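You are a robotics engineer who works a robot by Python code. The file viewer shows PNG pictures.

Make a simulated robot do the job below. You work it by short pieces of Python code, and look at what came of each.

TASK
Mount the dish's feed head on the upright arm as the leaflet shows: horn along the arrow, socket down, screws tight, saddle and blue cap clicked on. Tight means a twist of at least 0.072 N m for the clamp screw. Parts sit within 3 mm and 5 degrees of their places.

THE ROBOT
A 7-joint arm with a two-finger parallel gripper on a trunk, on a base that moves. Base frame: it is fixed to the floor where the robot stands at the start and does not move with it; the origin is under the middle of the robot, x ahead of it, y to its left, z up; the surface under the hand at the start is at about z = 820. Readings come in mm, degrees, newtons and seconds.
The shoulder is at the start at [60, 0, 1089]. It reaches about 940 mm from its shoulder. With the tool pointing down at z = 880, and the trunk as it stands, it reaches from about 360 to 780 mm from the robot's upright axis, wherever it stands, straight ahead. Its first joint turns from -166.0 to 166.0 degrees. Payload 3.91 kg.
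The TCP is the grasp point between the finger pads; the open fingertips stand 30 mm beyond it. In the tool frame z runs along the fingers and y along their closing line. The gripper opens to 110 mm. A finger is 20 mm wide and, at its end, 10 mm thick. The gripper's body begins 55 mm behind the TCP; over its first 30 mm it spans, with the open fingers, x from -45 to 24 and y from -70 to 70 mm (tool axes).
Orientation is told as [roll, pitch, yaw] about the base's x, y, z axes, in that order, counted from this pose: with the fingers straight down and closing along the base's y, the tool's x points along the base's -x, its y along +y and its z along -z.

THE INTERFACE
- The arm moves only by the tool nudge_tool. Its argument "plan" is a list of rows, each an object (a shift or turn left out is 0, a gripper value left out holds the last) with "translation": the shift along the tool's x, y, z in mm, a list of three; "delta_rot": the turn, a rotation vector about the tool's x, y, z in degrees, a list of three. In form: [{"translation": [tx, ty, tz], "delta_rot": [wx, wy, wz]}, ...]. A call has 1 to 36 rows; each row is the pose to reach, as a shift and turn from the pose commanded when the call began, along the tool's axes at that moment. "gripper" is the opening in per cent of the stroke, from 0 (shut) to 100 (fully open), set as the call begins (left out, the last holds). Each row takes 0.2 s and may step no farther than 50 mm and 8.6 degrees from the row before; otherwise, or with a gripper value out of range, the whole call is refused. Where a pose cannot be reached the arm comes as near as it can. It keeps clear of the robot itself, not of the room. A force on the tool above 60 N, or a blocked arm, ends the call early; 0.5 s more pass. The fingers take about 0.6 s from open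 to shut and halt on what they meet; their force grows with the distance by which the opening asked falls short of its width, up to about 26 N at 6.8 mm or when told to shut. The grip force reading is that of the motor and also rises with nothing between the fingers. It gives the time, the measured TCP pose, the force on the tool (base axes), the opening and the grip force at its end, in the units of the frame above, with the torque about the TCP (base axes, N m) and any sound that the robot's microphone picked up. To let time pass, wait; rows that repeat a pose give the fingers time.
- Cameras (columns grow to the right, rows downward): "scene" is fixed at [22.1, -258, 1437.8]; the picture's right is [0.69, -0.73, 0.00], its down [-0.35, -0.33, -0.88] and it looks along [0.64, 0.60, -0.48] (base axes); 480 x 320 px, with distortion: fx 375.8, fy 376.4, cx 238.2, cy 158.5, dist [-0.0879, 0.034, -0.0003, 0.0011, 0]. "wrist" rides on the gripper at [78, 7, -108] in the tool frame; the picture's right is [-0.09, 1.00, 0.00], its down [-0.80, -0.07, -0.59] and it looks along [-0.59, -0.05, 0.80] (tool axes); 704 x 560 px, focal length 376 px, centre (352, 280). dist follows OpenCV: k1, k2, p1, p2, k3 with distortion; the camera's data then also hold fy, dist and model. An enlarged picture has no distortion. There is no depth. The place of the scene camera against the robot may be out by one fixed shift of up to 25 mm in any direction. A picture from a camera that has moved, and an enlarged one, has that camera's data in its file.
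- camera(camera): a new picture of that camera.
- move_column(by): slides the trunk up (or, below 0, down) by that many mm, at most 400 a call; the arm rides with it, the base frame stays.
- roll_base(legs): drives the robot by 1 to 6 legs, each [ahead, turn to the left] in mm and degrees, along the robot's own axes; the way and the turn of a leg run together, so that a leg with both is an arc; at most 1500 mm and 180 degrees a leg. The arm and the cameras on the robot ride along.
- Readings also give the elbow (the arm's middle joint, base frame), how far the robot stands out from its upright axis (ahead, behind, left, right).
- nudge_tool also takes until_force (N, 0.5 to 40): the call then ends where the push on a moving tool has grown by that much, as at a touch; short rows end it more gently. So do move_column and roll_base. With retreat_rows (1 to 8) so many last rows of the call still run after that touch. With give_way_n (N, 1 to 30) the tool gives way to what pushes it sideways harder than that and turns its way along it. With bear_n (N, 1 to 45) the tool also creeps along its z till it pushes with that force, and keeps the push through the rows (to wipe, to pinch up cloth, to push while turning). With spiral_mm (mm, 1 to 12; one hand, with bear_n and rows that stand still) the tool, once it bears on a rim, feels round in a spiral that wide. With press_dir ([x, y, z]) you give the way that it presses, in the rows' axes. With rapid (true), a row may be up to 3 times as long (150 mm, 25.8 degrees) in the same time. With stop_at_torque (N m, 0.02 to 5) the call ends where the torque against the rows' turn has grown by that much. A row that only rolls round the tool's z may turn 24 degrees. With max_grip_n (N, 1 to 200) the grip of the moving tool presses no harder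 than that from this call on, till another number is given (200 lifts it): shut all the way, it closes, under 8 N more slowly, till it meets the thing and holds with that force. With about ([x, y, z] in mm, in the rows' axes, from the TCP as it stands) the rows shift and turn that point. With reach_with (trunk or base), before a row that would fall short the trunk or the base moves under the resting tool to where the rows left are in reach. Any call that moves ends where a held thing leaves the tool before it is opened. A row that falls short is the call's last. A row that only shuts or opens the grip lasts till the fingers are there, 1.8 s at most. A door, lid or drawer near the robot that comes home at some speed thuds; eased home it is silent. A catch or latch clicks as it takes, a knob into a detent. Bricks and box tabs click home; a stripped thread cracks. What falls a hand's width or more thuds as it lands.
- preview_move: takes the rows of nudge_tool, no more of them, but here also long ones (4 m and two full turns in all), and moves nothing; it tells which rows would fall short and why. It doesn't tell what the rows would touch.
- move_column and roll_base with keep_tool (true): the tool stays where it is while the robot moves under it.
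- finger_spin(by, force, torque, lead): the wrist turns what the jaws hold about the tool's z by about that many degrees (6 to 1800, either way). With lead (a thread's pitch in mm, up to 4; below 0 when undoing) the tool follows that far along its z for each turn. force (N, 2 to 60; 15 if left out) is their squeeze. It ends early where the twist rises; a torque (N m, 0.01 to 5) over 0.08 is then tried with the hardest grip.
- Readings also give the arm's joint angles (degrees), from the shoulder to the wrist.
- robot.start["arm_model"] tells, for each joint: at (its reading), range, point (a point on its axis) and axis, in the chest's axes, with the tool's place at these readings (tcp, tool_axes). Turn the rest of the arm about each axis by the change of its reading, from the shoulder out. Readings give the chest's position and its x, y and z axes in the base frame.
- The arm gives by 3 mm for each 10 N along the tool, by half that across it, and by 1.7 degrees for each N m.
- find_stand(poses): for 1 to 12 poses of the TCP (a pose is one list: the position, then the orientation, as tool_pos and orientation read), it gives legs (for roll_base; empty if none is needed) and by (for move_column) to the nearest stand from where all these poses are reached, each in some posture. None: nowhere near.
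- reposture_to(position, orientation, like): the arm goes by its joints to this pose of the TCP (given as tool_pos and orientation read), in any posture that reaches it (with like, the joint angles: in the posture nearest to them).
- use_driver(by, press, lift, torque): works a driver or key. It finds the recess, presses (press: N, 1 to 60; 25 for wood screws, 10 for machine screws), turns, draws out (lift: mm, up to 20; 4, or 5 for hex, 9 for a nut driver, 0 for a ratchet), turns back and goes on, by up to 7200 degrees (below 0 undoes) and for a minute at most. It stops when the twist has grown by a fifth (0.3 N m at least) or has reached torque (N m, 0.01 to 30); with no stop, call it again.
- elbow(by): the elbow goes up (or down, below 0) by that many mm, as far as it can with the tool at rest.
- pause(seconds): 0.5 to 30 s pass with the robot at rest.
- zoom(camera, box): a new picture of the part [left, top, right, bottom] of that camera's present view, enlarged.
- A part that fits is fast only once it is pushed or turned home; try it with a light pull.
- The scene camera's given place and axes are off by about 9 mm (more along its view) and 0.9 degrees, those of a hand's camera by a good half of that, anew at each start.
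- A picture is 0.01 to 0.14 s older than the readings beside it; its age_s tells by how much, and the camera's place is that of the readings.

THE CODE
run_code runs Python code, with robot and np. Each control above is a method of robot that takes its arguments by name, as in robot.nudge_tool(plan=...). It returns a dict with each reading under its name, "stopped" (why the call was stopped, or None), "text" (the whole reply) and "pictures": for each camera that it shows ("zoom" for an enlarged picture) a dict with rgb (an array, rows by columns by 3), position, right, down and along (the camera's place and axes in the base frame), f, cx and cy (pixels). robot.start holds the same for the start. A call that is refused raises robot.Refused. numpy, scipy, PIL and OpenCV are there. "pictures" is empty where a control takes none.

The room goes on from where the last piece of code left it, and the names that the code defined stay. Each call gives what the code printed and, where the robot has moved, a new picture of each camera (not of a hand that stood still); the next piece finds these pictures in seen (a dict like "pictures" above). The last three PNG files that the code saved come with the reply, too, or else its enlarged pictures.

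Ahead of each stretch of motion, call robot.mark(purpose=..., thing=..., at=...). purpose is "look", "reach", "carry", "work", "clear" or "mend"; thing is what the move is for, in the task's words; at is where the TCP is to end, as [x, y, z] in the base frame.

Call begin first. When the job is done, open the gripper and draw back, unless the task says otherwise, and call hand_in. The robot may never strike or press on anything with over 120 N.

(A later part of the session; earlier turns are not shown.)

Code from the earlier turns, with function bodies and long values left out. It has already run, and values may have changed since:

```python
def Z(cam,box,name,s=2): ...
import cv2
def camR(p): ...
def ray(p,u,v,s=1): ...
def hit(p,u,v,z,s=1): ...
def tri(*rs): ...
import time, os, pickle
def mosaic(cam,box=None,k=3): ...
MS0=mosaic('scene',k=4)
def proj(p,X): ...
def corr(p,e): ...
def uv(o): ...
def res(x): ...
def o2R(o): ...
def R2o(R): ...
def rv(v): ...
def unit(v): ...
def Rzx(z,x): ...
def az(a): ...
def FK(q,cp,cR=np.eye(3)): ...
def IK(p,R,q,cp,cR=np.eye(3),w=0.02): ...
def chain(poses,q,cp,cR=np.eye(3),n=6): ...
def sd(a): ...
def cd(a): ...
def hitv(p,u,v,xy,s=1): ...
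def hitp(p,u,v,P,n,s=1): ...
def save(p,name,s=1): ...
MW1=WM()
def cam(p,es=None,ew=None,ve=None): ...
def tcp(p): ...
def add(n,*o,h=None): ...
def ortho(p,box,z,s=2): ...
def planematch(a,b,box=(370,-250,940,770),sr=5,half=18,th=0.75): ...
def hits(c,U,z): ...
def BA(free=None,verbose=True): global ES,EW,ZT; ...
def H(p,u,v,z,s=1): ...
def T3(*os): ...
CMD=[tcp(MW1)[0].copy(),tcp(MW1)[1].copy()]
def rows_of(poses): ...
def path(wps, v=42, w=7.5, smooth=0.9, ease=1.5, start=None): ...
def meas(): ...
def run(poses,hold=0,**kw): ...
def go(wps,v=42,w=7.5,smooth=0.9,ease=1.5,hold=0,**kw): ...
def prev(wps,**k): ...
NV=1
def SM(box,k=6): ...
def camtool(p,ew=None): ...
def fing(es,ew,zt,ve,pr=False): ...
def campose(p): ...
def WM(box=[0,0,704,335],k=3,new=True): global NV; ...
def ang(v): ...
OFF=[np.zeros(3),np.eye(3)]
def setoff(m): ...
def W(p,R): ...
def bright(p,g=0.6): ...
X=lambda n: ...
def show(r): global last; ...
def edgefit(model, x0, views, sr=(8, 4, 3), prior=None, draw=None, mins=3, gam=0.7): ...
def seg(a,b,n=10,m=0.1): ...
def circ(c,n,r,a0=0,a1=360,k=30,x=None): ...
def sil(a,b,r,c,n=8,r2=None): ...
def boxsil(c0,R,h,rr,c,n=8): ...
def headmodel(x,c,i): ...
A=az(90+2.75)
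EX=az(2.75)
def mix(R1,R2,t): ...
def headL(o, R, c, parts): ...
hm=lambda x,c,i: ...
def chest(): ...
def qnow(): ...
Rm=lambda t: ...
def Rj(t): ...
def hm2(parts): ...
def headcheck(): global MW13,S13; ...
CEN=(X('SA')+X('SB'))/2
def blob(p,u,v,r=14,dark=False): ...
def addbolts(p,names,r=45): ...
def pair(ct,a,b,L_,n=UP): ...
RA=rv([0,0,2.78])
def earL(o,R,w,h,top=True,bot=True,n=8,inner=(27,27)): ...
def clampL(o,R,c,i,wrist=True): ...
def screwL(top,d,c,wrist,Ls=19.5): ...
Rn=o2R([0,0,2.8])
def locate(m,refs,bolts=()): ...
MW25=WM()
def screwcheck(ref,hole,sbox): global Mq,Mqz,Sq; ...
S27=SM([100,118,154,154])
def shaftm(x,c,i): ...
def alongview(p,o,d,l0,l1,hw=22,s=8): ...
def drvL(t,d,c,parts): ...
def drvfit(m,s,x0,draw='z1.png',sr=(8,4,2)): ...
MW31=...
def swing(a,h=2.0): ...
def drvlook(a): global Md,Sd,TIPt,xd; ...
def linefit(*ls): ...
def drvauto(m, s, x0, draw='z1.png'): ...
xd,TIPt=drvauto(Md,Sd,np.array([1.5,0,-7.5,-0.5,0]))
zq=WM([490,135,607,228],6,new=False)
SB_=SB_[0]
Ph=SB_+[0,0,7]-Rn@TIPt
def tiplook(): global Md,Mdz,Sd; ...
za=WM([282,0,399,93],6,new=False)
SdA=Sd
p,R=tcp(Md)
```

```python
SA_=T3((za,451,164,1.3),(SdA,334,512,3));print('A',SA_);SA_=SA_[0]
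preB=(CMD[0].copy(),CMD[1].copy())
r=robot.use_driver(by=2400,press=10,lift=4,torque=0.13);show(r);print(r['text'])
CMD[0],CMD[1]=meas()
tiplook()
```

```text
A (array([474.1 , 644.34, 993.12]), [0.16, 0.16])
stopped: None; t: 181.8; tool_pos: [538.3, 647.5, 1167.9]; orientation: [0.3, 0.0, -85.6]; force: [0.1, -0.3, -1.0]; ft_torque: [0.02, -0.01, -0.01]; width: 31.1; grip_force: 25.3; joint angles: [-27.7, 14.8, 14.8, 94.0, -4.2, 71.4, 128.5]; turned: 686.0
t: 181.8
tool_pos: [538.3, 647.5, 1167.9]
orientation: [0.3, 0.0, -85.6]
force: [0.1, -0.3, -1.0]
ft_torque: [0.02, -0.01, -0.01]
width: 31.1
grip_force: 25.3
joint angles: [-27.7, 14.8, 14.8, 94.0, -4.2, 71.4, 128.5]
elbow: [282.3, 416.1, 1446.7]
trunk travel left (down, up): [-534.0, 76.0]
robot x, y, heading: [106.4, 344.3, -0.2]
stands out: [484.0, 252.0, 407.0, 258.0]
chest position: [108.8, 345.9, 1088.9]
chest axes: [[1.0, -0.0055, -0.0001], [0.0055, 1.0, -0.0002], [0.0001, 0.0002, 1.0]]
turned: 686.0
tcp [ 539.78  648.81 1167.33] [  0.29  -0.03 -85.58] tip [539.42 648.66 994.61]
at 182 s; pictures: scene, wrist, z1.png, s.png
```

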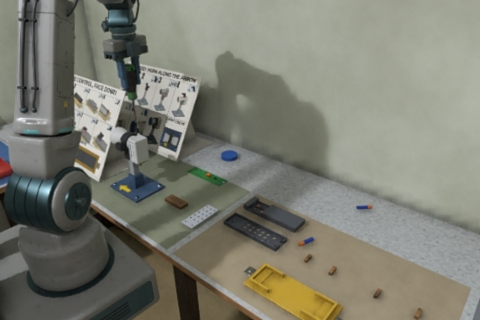

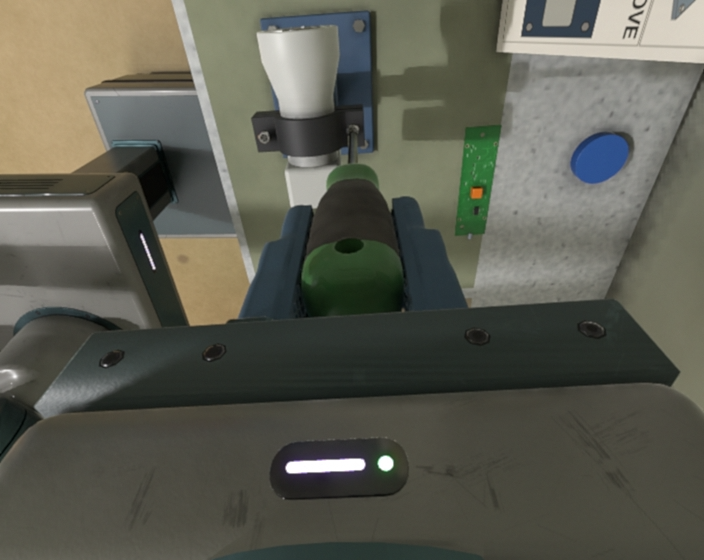

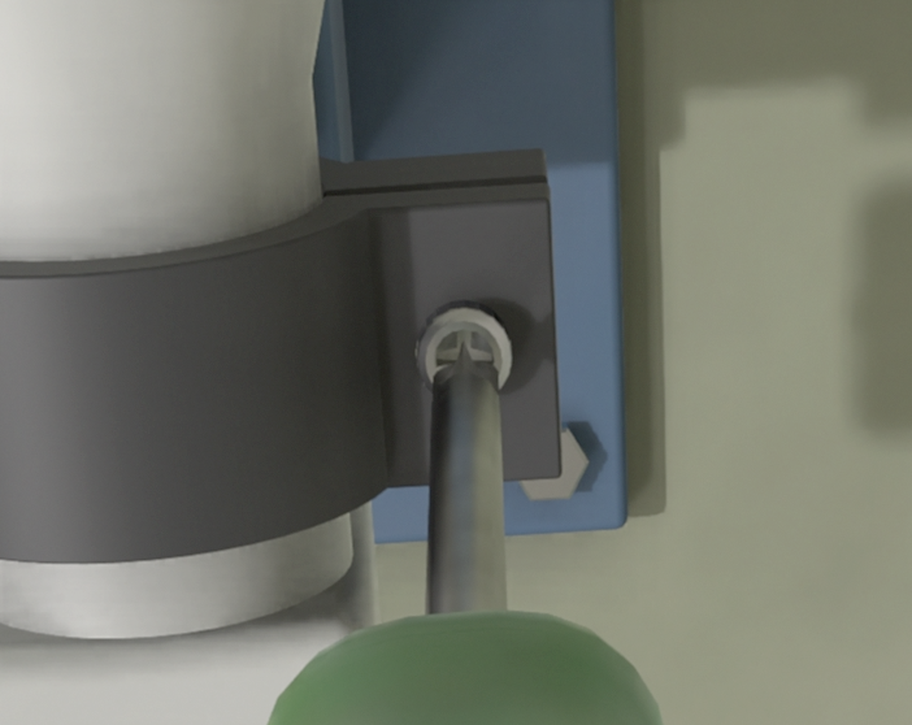

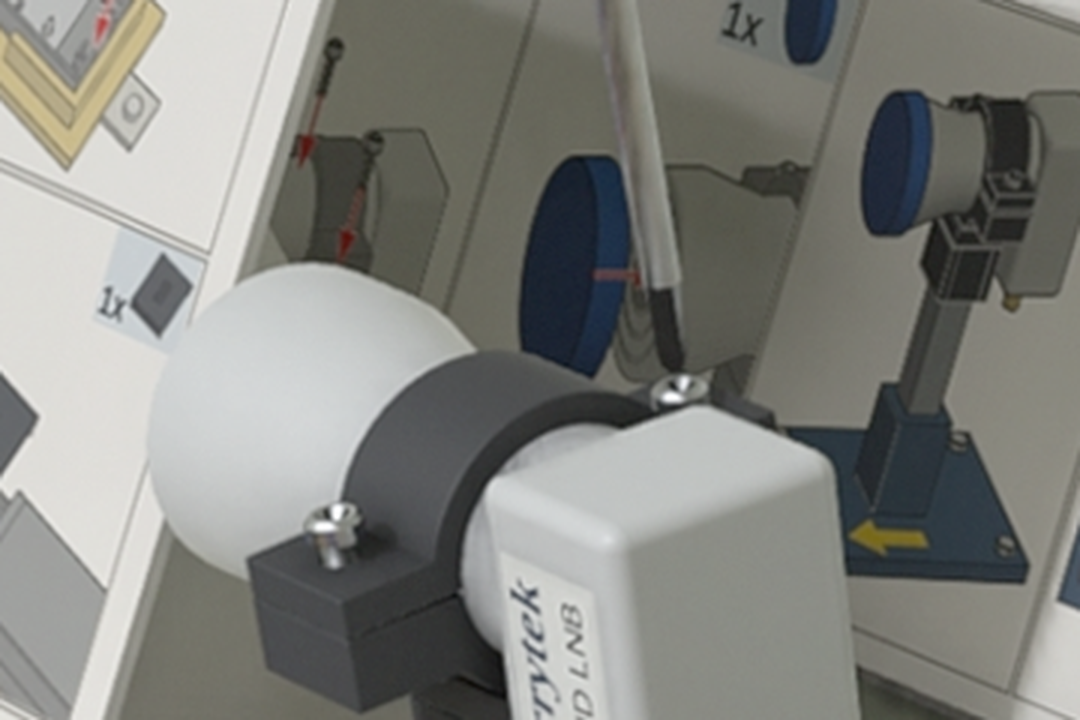

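```python
def drive(by=2400,torque=0.13):
    r=robot.use_driver(by=by,press=10,lift=4,torque=torque);show(r)
    CMD[0],CMD[1]=meas();return r
r=drive();tiplook()
```

```text
stopped: None; t: 228.4; tool_pos: [539.2, 647.0, 1165.8]; orientation: [0.1, 0.0, -70.0]; force: [0.8, 0.4, -1.2]; ft_torque: [-0.01, -0.01, -0.02]; width: 31.1; grip_force: 24.8; joint angles: [-35.0, 14.7, 5.7, 94.1, -1.4, 71.2, 110.7]; turned: 1090.0
tcp [ 540.04  649.4  1164.55] [  0.01  -0.01 -70.06] tip [538.91 648.92 991.84]
at 228 s; pictures: scene, wrist, z1.png, s.png
```

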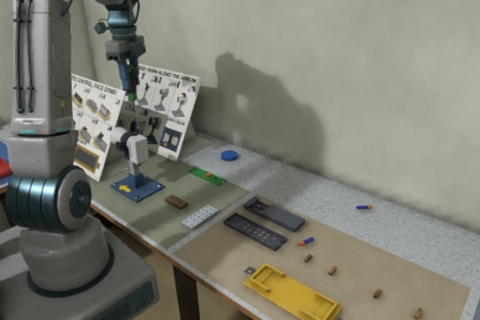

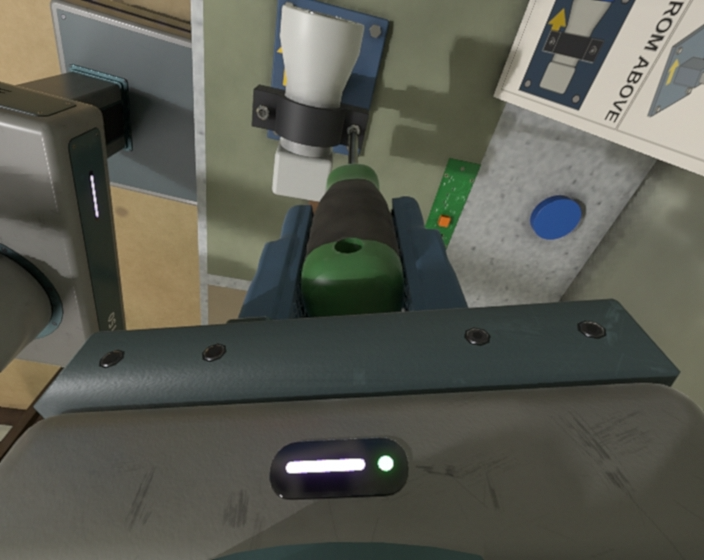

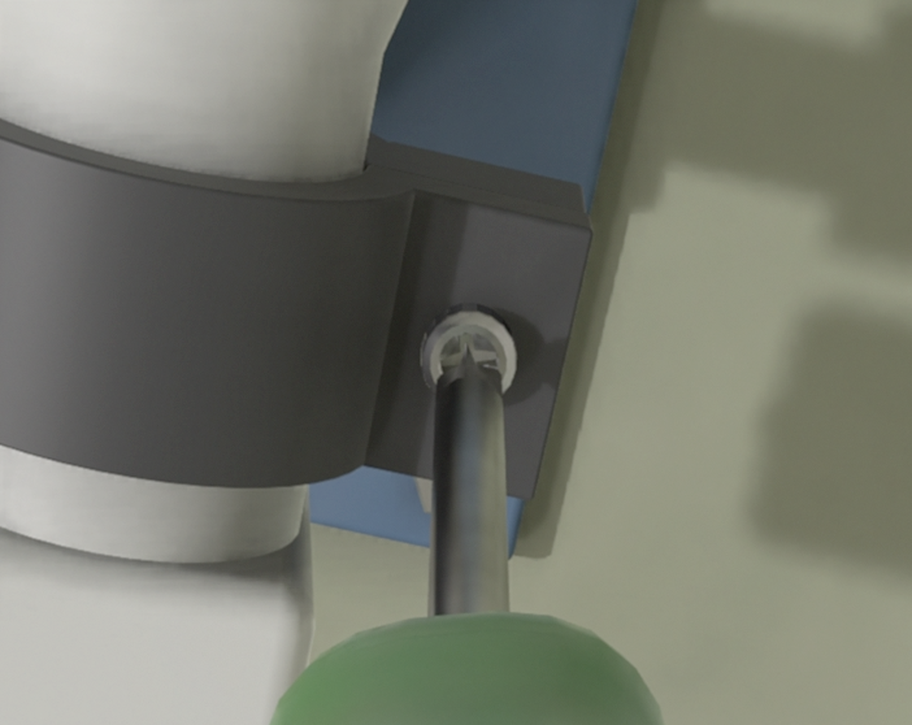

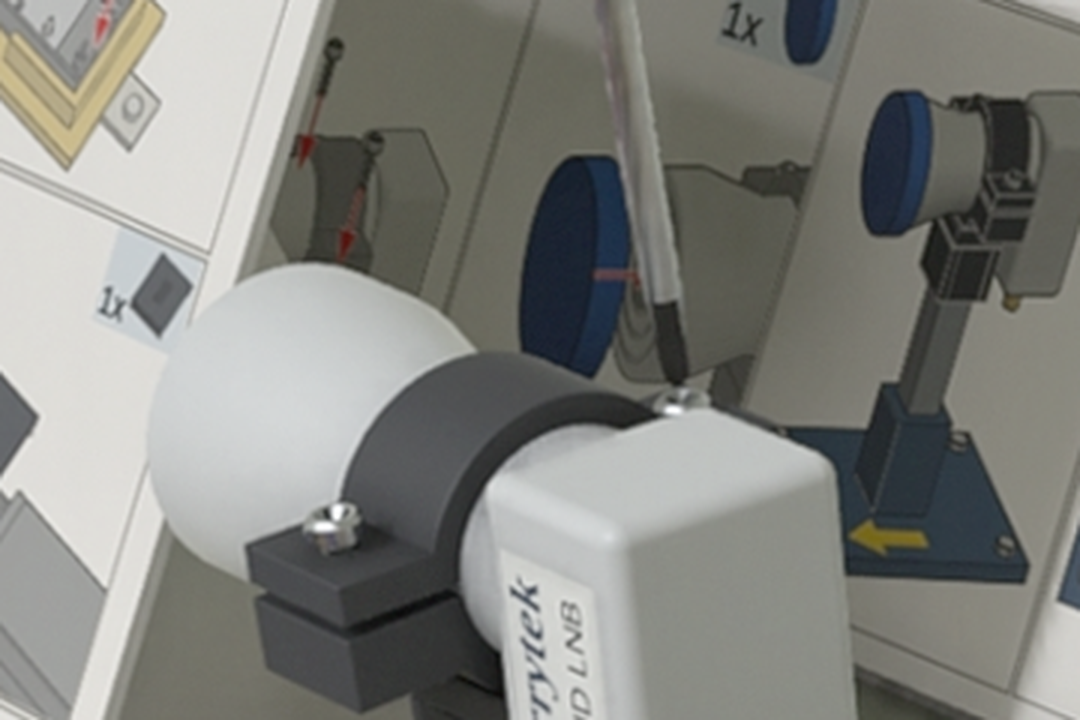

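```python
r=drive(by=900);tiplook()
```

```text
stopped: the twist has grown; t: 236.1; tool_pos: [538.7, 649.2, 1160.9]; orientation: [0.2, 0.6, -179.7]; force: [-0.1, -0.8, -0.1]; ft_torque: [-0.07, 0.01, -0.04]; width: 31.1; grip_force: 24.7; joint angles: [-6.3, 18.5, 42.4, 94.9, -13.5, 71.6, -129.0]; turned: 6.0
tcp [ 539.11  648.88 1159.93] [   0.26    0.53 -179.82] tip [540.67 649.36 987.22]
at 236 s; pictures: scene, wrist, z1.png, s.png
```

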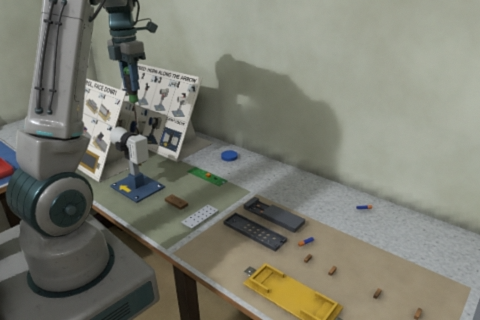

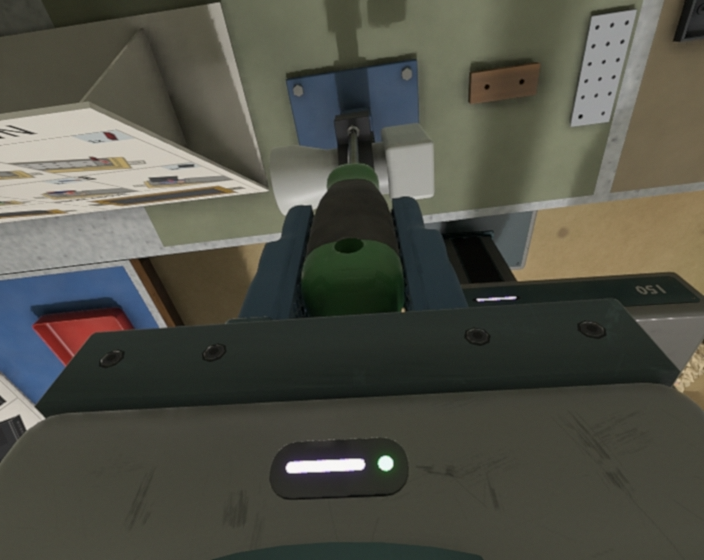

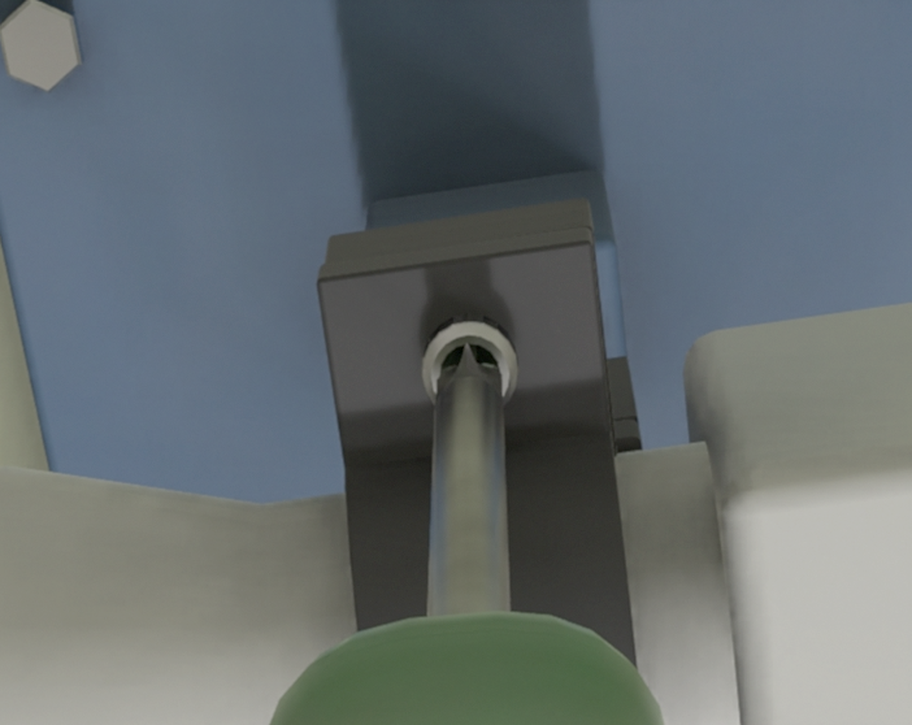

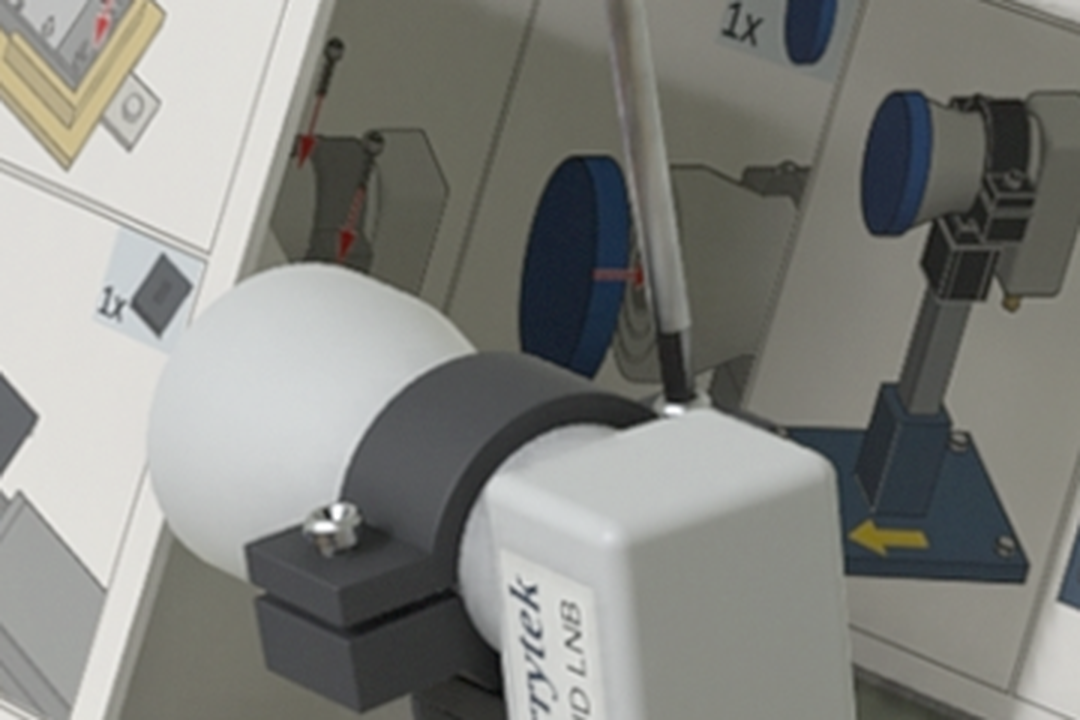

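```python
p,R=tcp(Md);tb=np.array([539.95,647.7,987.2]);TIPt=hit(camtool(Mdz),468,371,172.7,1.3);print(TIPt,R.T@(tb-p))
OFF[0]=p-CMD[0];OFF[1]=np.eye(3);Rv=o2R([0,0,-179.7])
Ph=SA_+[0,0,6.5]-Rv@TIPt
robot.mark(purpose='carry',thing='screwdriver to the near clamp screw',at=[float(v) for v in Ph])
go([(CMD[0]+[0,0,30],Rv),W(Ph+[0,0,18],Rv),W(Ph,Rv)],v=16,ease=1.5,smooth=.45,hold=1)
tiplook();p,R=tcp(Md);print(p+R@TIPt-SA_)
```

```text
[ -1.1   -0.41 172.7 ] [ -0.76   0.41 172.74]
stopped: None; t: 238.4; tool_pos: [474.8, 644.4, 1172.3]; orientation: [0.0, -0.3, -179.8]; force: [-0.4, -0.3, -0.7]; ft_torque: [-0.03, -0.02, -0.01]; width: 31.1; grip_force: 25.0; joint angles: [-4.9, 9.7, 44.8, 102.7, -7.1, 70.8, -128.9]
  cmd [ 474.8   644.25 1173.29] [   0.     0.  -179.7] meas-cmd [ 0.    0.15 -0.99] [-0.   0.3 -0.1]
tcp [ 475.51  644.74 1173.17] [   0.15   -0.16 -179.8 ] tip [ 473.93  644.71 1000.47]
[-0.18  0.37  7.35]
at 238 s; pictures: scene, wrist, z1.png, s.png
```

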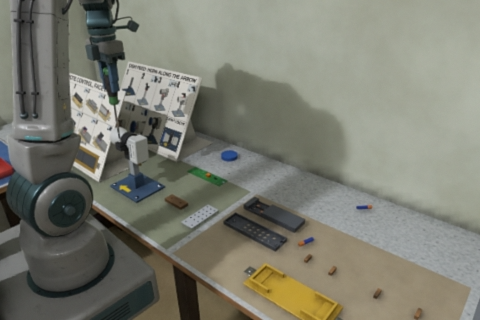

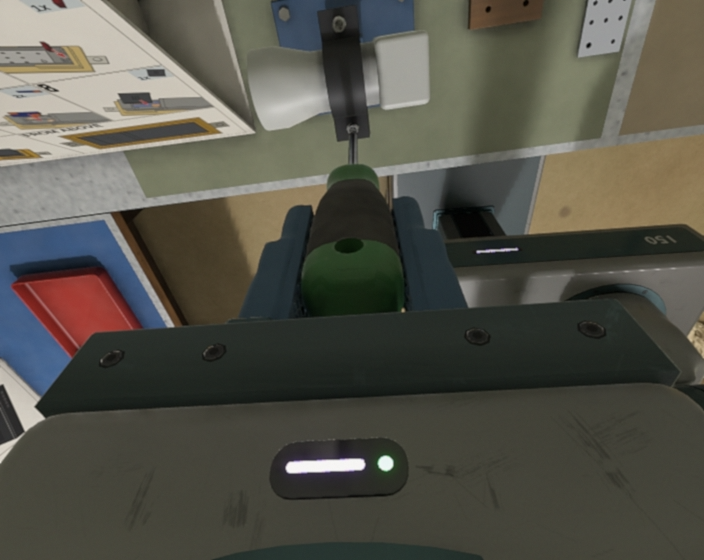

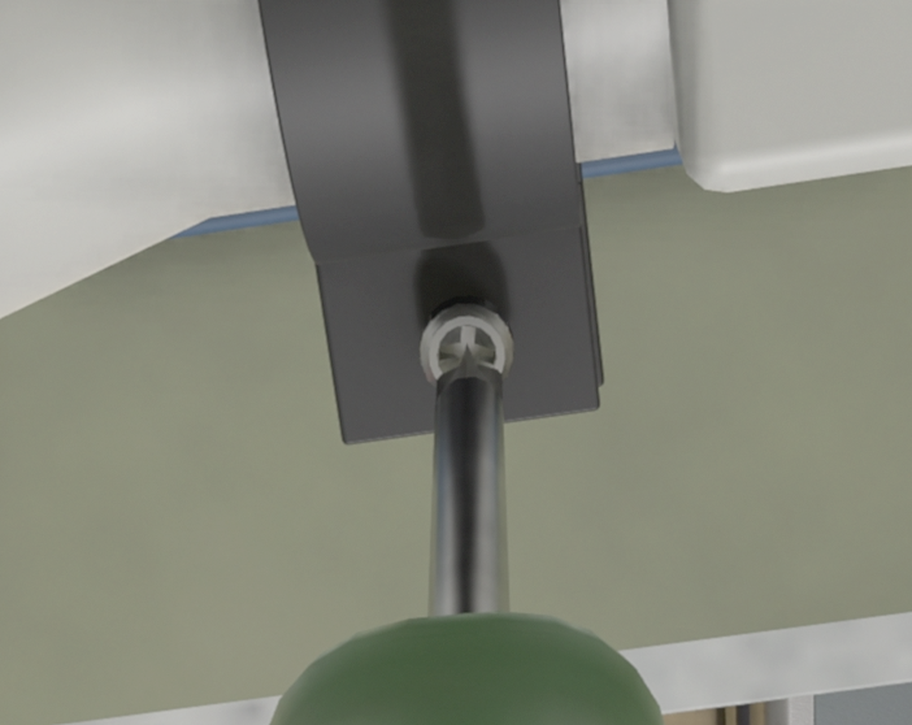

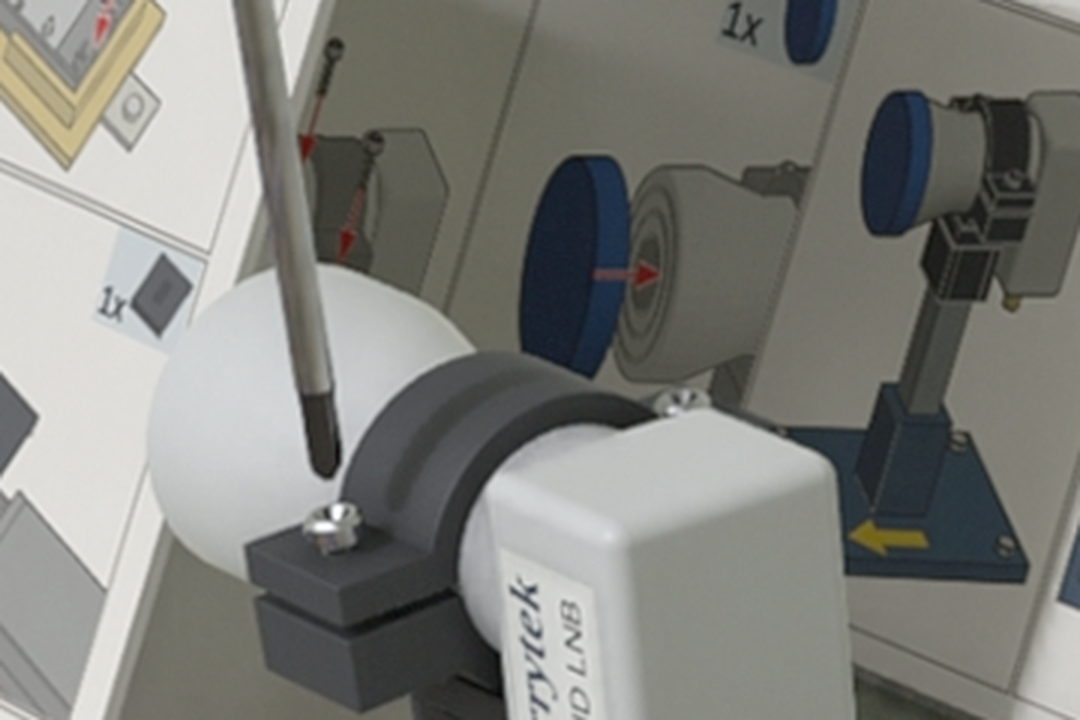

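```python
robot.mark(purpose='work',thing='near clamp screw',at=[475,644.5,1160])
r=drive();tiplook()
```

```text
stopped: None; t: 300.3; tool_pos: [472.2, 644.8, 1166.5]; orientation: [0.0, 0.1, -80.6]; force: [-0.3, -0.3, 0.1]; ft_torque: [0.02, 0.02, 0.01]; width: 31.1; grip_force: 25.0; joint angles: [-34.1, 7.0, 11.9, 104.1, -1.4, 68.8, 126.7]; turned: 1028.0
tcp [ 473.39  645.33 1166.3 ] [  0.06   0.17 -80.66] tip [473.25 644.7  993.59]
at 300 s; pictures: scene, wrist, z1.png, s.png
```

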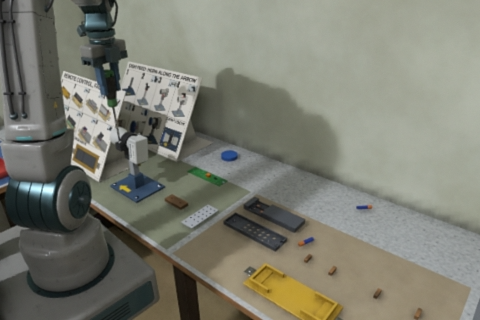

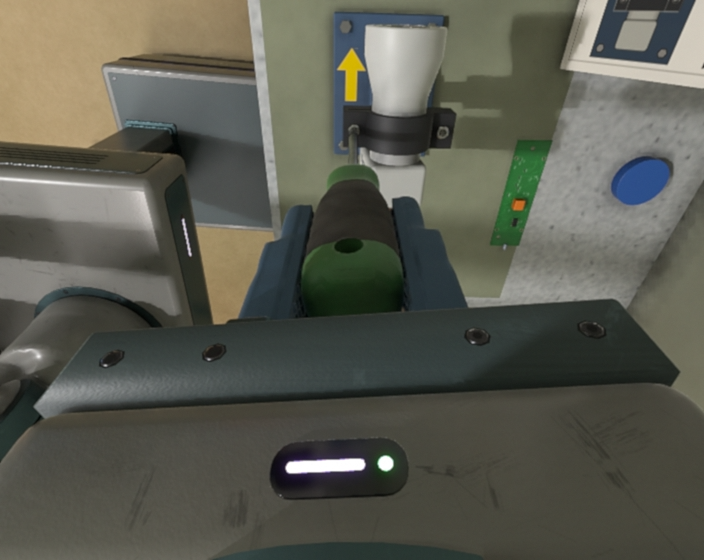

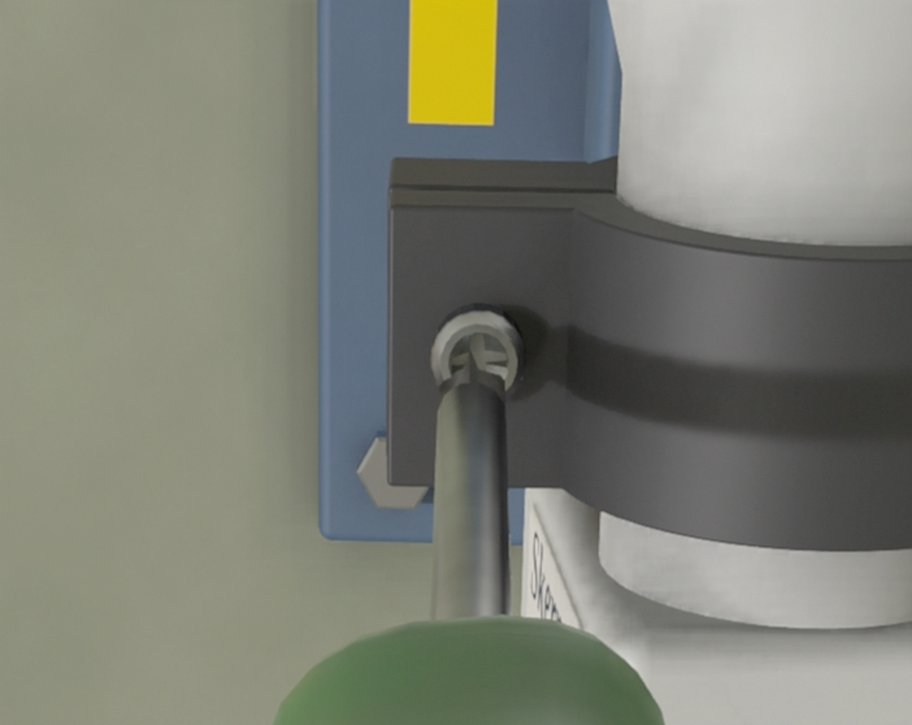

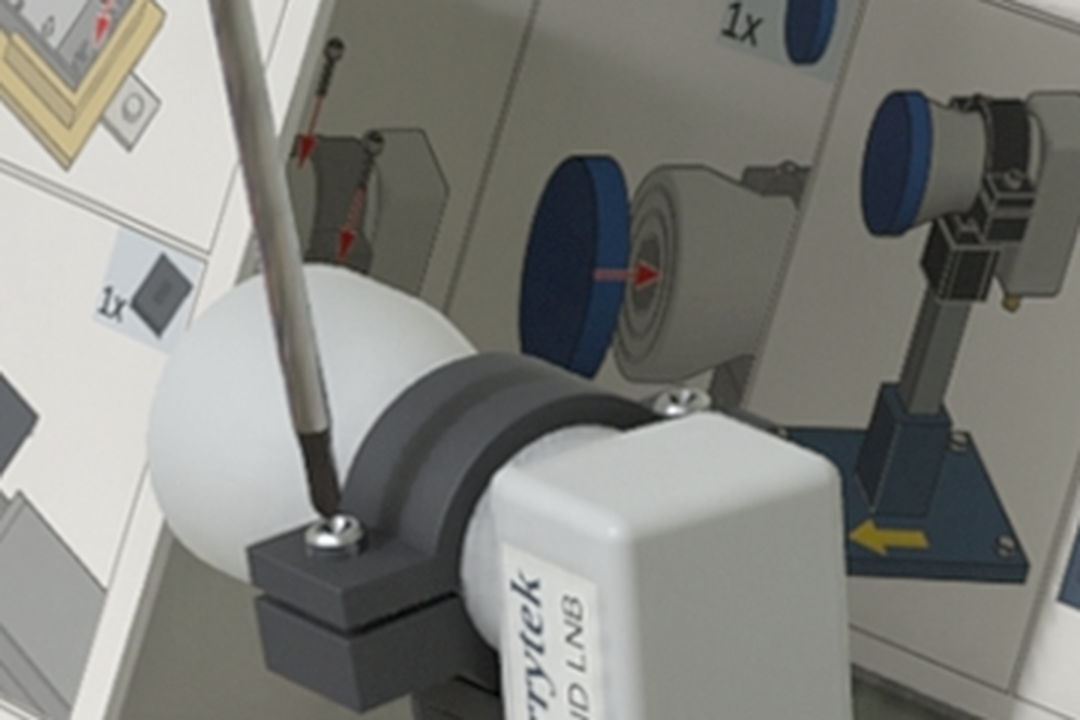

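```python
def headfit(m=None,x0=None,draw='z1.png'):
    global Sh
    Sh=SM([100,120,165,175]);best=None
    g=cv2.GaussianBlur(bright(Sh,.7).astype(np.float32),(0,0),1.0);G=np.minimum(np.sqrt((cv2.Sobel(g,-1,1,0)**2+cv2.Sobel(g,-1,0,1)**2).sum(2)),80);c=cam(Sh)
    for ro in np.arange(-8,8.1,.5):
        for ax in np.arange(-4,4.1,.5):
            x=np.r_[CEN+[0,0,1]+ax*A,A*ro];U=proj(c,np.concatenate(hm2(['bhs'])(x,c,0))).astype(np.float32);sc=cv2.remap(G,U[:,:1],U[:,1:],cv2.INTER_LINEAR).mean()
            if best is None or sc>best[0]: best=(sc,x)
    x=edgefit(hm2(['bhs','bhr']),best[1],[Sh]+([m] if m else []),sr=(4,3,2),prior=[.5,2,.5,1,3,1],draw=draw);print('head offset (across, along, up)',RA.T@(x[:3]-CEN-[0,0,1]),'pitch, roll, yaw',RA.T@x[3:]);return x
xH=headfit(Md)
```

```text
fit [506.66 646.15 978.92  -0.47   4.82  -0.35] median px 0.39 n [66, 47]
head offset (across, along, up) [-0.12  0.39 -0.09] pitch, roll, yaw [-0.24  4.84 -0.35]
at 300 s; pictures: z1.png
```

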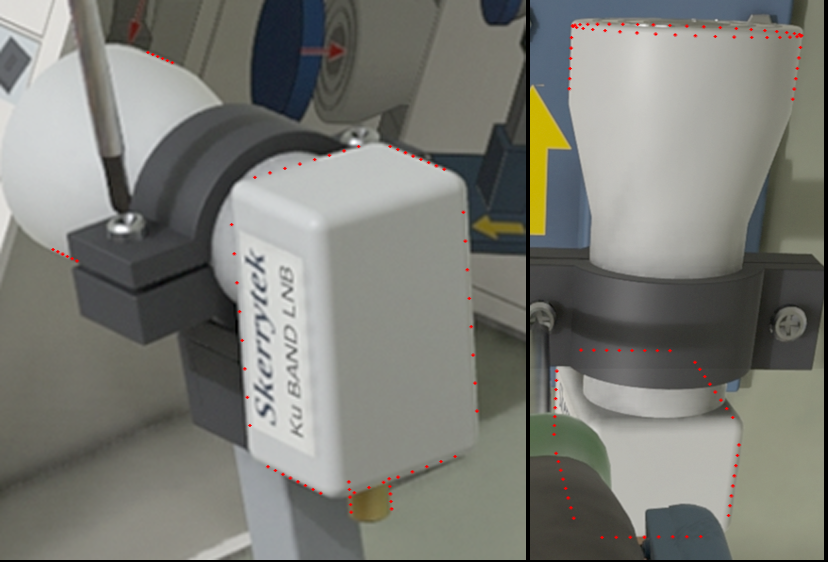

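```python
Sh0=Sh
show(robot.pause(seconds=8))
xH=headfit(Md,draw=None)
def shift(a,b,box):
    x0,y0,x1,y1=box;f=lambda p:cv2.GaussianBlur(p['rgb'][y0:y1,x0:x1].astype(np.float32).mean(2),(0,0),1)
    return cv2.findTransformECC(f(a),f(b),np.eye(2,3,dtype=np.float32),cv2.MOTION_TRANSLATION)[1][:,2]
u=proj(cam(Sh),CEN-40*A+[-5,0,-60]).astype(int);print(u,shift(Sh0,Sh,[u[0]-16,u[1]-12,u[0]+16,u[1]+16]))
save(np.concatenate([bright(Sh0,.7),bright(Sh,.7)],1),'z1.png',2)
```

```text
stopped: None; t: 308.3; tool_pos: [472.2, 644.9, 1166.4]; orientation: [0.0, 0.1, -80.6]; force: [0.8, -0.1, -0.8]; mean force: [-0.01, -0.01, -0.81]; ft_torque: [0.03, 0.01, 0.0]; width: 31.1; grip_force: 25.0; joint angles: [-34.1, 7.0, 11.9, 104.1, -1.4, 68.8, 126.7]
fit [506.65 646.14 978.93  -0.48   4.84  -0.35] median px 0.38 n [66, 47]
head offset (across, along, up) [-0.13  0.39 -0.09] pitch, roll, yaw [-0.24  4.86 -0.35]
[233 265] [-0.03 -0.  ]
at 308 s; pictures: scene, wrist, z1.png
```

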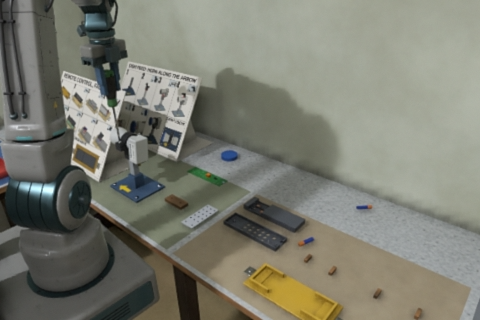

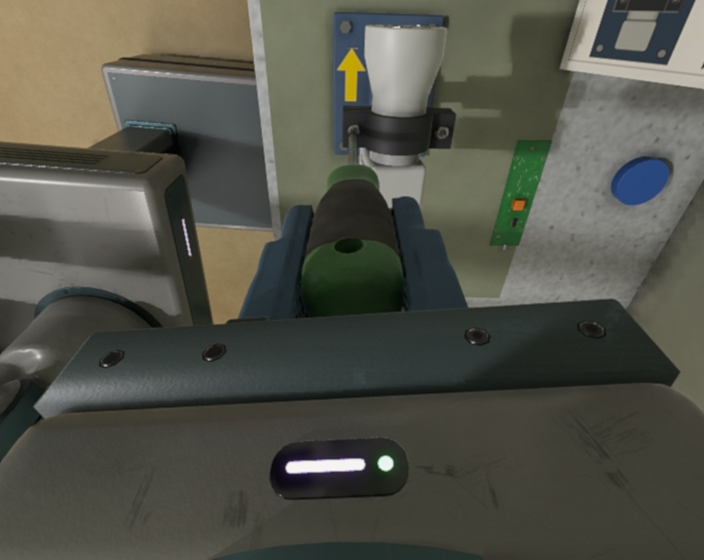

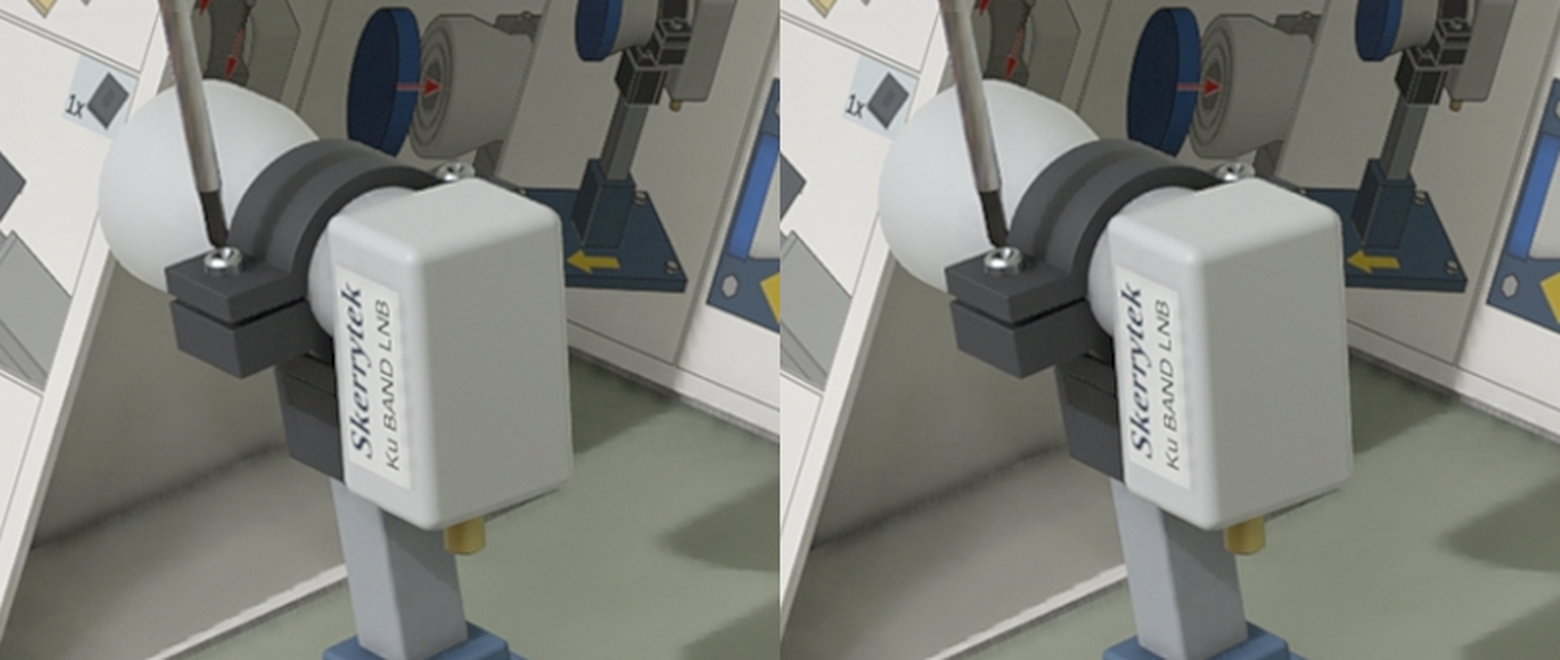

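```python
p,R=tcp(Md);TIPt=hit(camtool(Mdz),472,379,172.7,1.3);print(TIPt);OFF[0]=p-CMD[0];OFF[1]=np.eye(3)
preA=(CMD[0].copy(),CMD[1].copy())
Rt=rv(A*-5)@CMD[1];print(Rt[:,2]@EX)
def tipat(x,y,z,R=None): R=Rt if R is None else R; return W(np.r_[CEN[:2],z]+x*EX+y*A-R@TIPt,R)
robot.mark(purpose='mend',thing='feed head, to set its socket straight down',at=[float(v) for v in tipat(-24,-31,927)[0]])
go([(CMD[0]+[-1,0,9],None),tipat(-38,-31,998),tipat(-36,-31,945),tipat(-32,-31,927)],v=14,smooth=.5)
run([tipat(x,-31,927) for x in np.arange(-31,-23.9,1.0)],hold=1,until_force=5)
xH=headfit(draw=None);save(bright(Sh,.7),'z1.png',2.5)
```

```text
[ -1.86  -0.1  172.7 ]
0.08695426312929742
stopped: None; t: 310.6; tool_pos: [460.5, 613.7, 1097.9]; orientation: [4.7, -0.2, -80.7]; force: [0.3, 0.7, 0.2]; ft_torque: [0.01, -0.01, -0.03]; width: 31.1; grip_force: 24.4; joint angles: [-33.5, 4.8, 11.6, 118.7, -4.9, 53.0, 128.2]
  cmd [ 459.94  613.56 1099.24] [  4.97  -0.48 -80.62] meas-cmd [ 0.56  0.14 -1.34] [ 0.23  0.31 -0.09]
stopped: None; t: 312.5; tool_pos: [465.9, 612.9, 1099.2]; orientation: [4.3, 0.0, -80.5]; force: [-4.2, -0.8, -0.9]; ft_torque: [0.08, 0.52, 0.02]; width: 31.1; grip_force: 24.9; joint angles: [-33.0, 5.4, 11.3, 117.9, -4.5, 53.4, 127.0]
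  cmd [ 467.93  613.94 1099.24] [  4.97  -0.48 -80.62] meas-cmd [-2.03 -1.04 -0.04] [0.36 0.74 0.11]
fit [506.78 645.67 978.99  -0.35   5.09   0.5 ] median px 0.27 n [62]
head offset (across, along, up) [-0.02 -0.09 -0.02] pitch, roll, yaw [-0.11  5.1   0.5 ]
at 313 s; pictures: scene, wrist, z1.png
```

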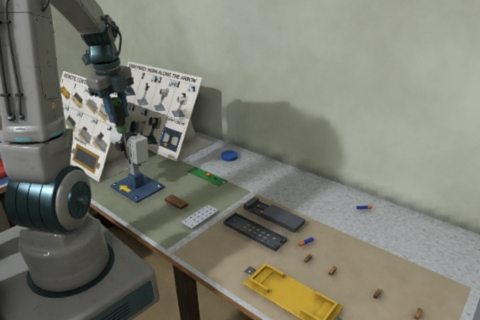

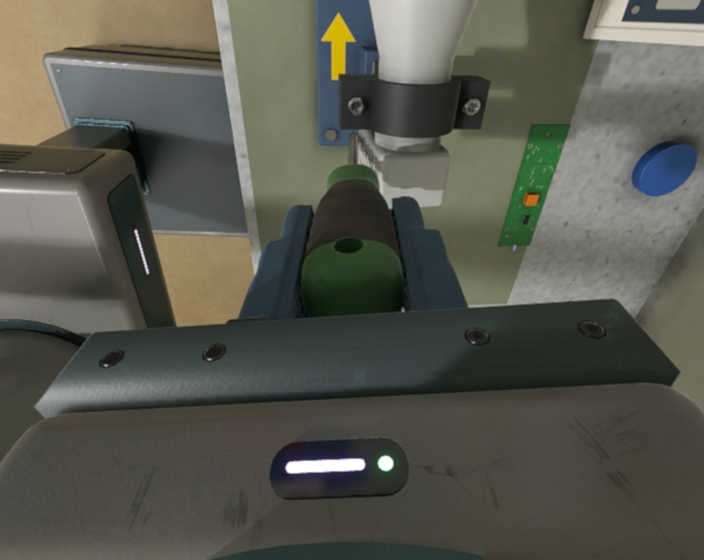

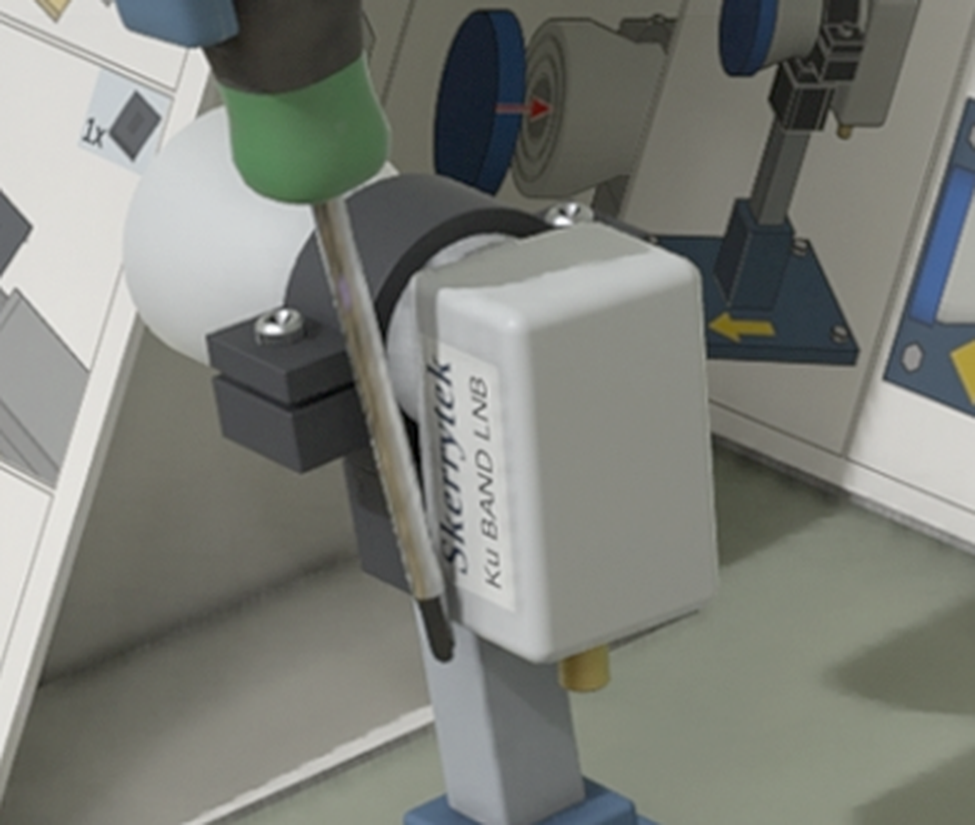

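```python
Rv=preA[1]
robot.mark(purpose='mend',thing='near clamp screw, to slacken it',at=[474,645,1168])
SA2=np.r_[SA_[:2],990.8]
go([tipat(-35,-31,930),tipat(-38,-31,1003,Rv),W(SA2+[0,0,15]-Rv@TIPt,Rv),W(SA2+[0,0,6]-Rv@TIPt,Rv)],v=14,smooth=.45,hold=1)
tiplook()
```

```text
stopped: None; t: 315.0; tool_pos: [472.3, 645.0, 1169.6]; orientation: [-0.1, 0.4, -80.6]; force: [-0.9, 1.3, 0.1]; ft_torque: [0.0, 0.01, 0.01]; width: 31.1; grip_force: 24.3; joint angles: [-33.7, 7.2, 12.3, 103.3, -1.3, 69.6, 126.6]
  cmd [ 472.76  645.35 1169.71] [  0.    0.1 -80.6] meas-cmd [-0.46 -0.35 -0.11] [0.28 0.15 0.  ]
tcp [ 474.13  646.9  1169.5 ] [ -0.19   0.18 -80.65] tip [473.68 645.5  996.79]
at 315 s; pictures: scene, wrist, z1.png, s.png
```

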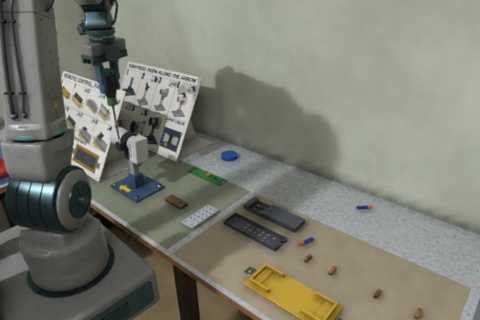

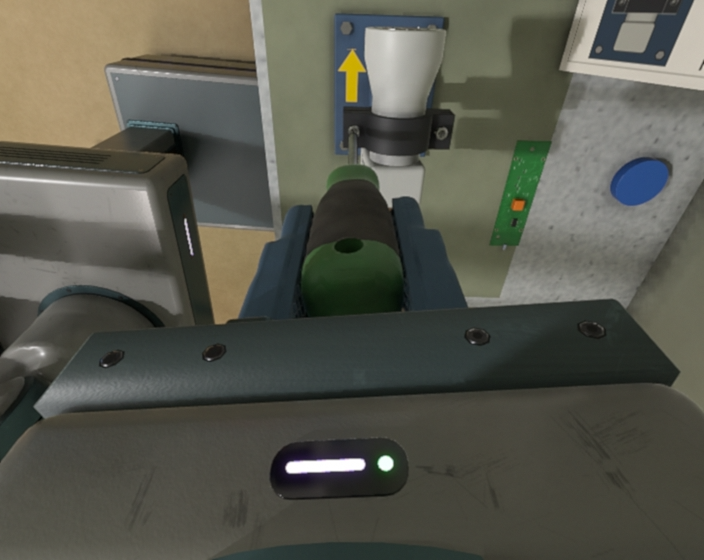

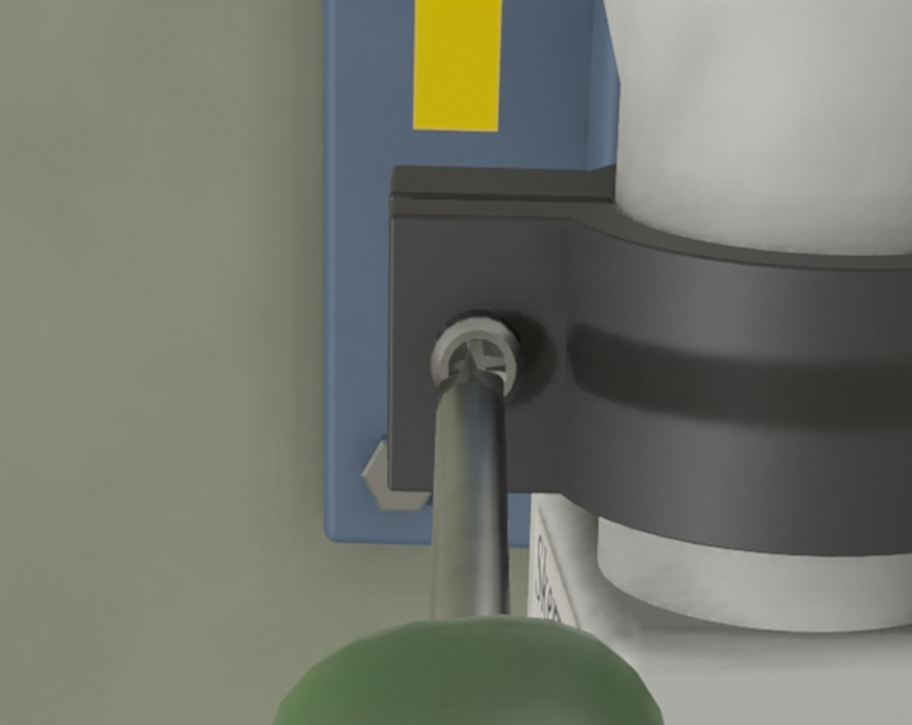

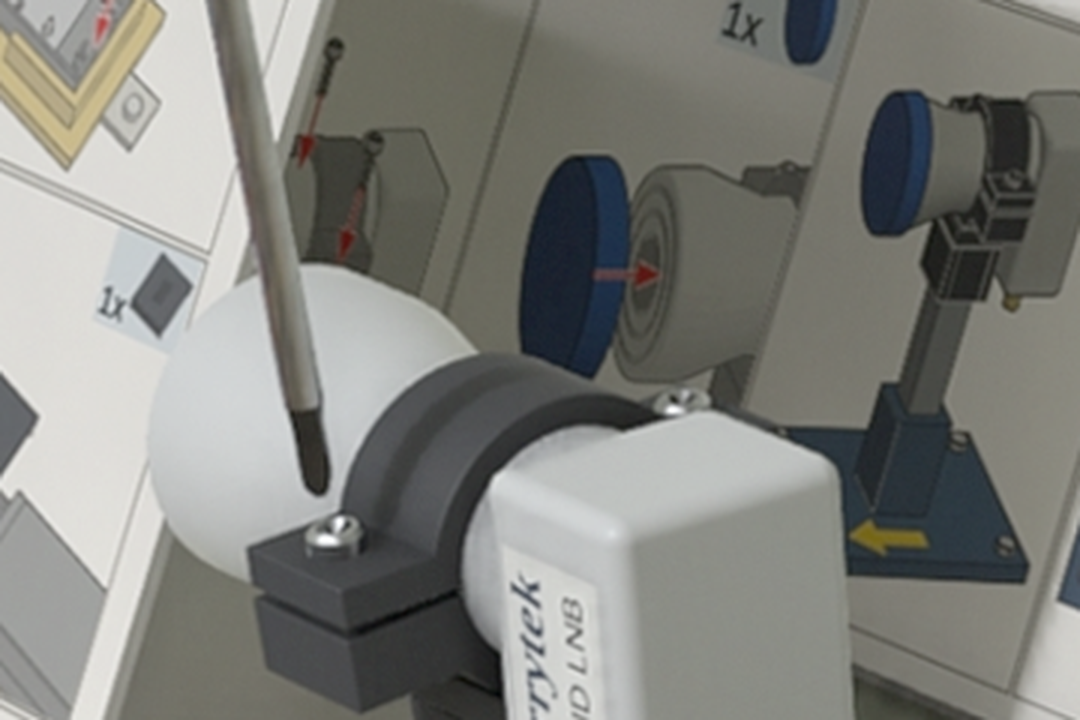

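```python
run([(CMD[0]+[0.8,-0.9,-0.5],CMD[1])])
r=robot.use_driver(by=-400,press=10,lift=4);show(r);CMD[0],CMD[1]=meas()
tiplook();xH=headfit(draw=None)
```

```text
stopped: None; t: 315.5; tool_pos: [473.3, 642.7, 1168.0]; orientation: [-0.1, 0.4, -80.6]; force: [-0.4, -0.7, -1.0]; ft_torque: [-0.03, -0.01, 0.0]; width: 31.1; grip_force: 24.3; joint angles: [-33.6, 7.1, 12.2, 103.6, -1.3, 69.4, 126.3]
  cmd [ 473.56  644.45 1169.21] [  0.    0.1 -80.6] meas-cmd [-0.26 -1.75 -1.21] [0.28 0.15 0.  ]
stopped: None; t: 365.5; tool_pos: [472.7, 645.0, 1165.0]; orientation: [0.0, 0.7, 44.6]; force: [0.7, -0.7, -1.9]; ft_torque: [-0.01, -0.03, -0.01]; width: 31.1; grip_force: 24.8; joint angles: [-23.4, 8.3, 23.9, 103.6, -3.5, 69.5, 3.5]; turned: -399.0
tcp [ 474.01  645.15 1163.49] [-0.03  0.63 44.58] tip [474.13 644.98 990.78]
fit [506.76 645.67 979.04  -0.24   5.47   0.37] median px 0.23 n [68]
head offset (across, along, up) [-0.04 -0.09  0.02] pitch, roll, yaw [0.02 5.48 0.37]
at 366 s; pictures: scene, wrist, z1.png, s.png
```

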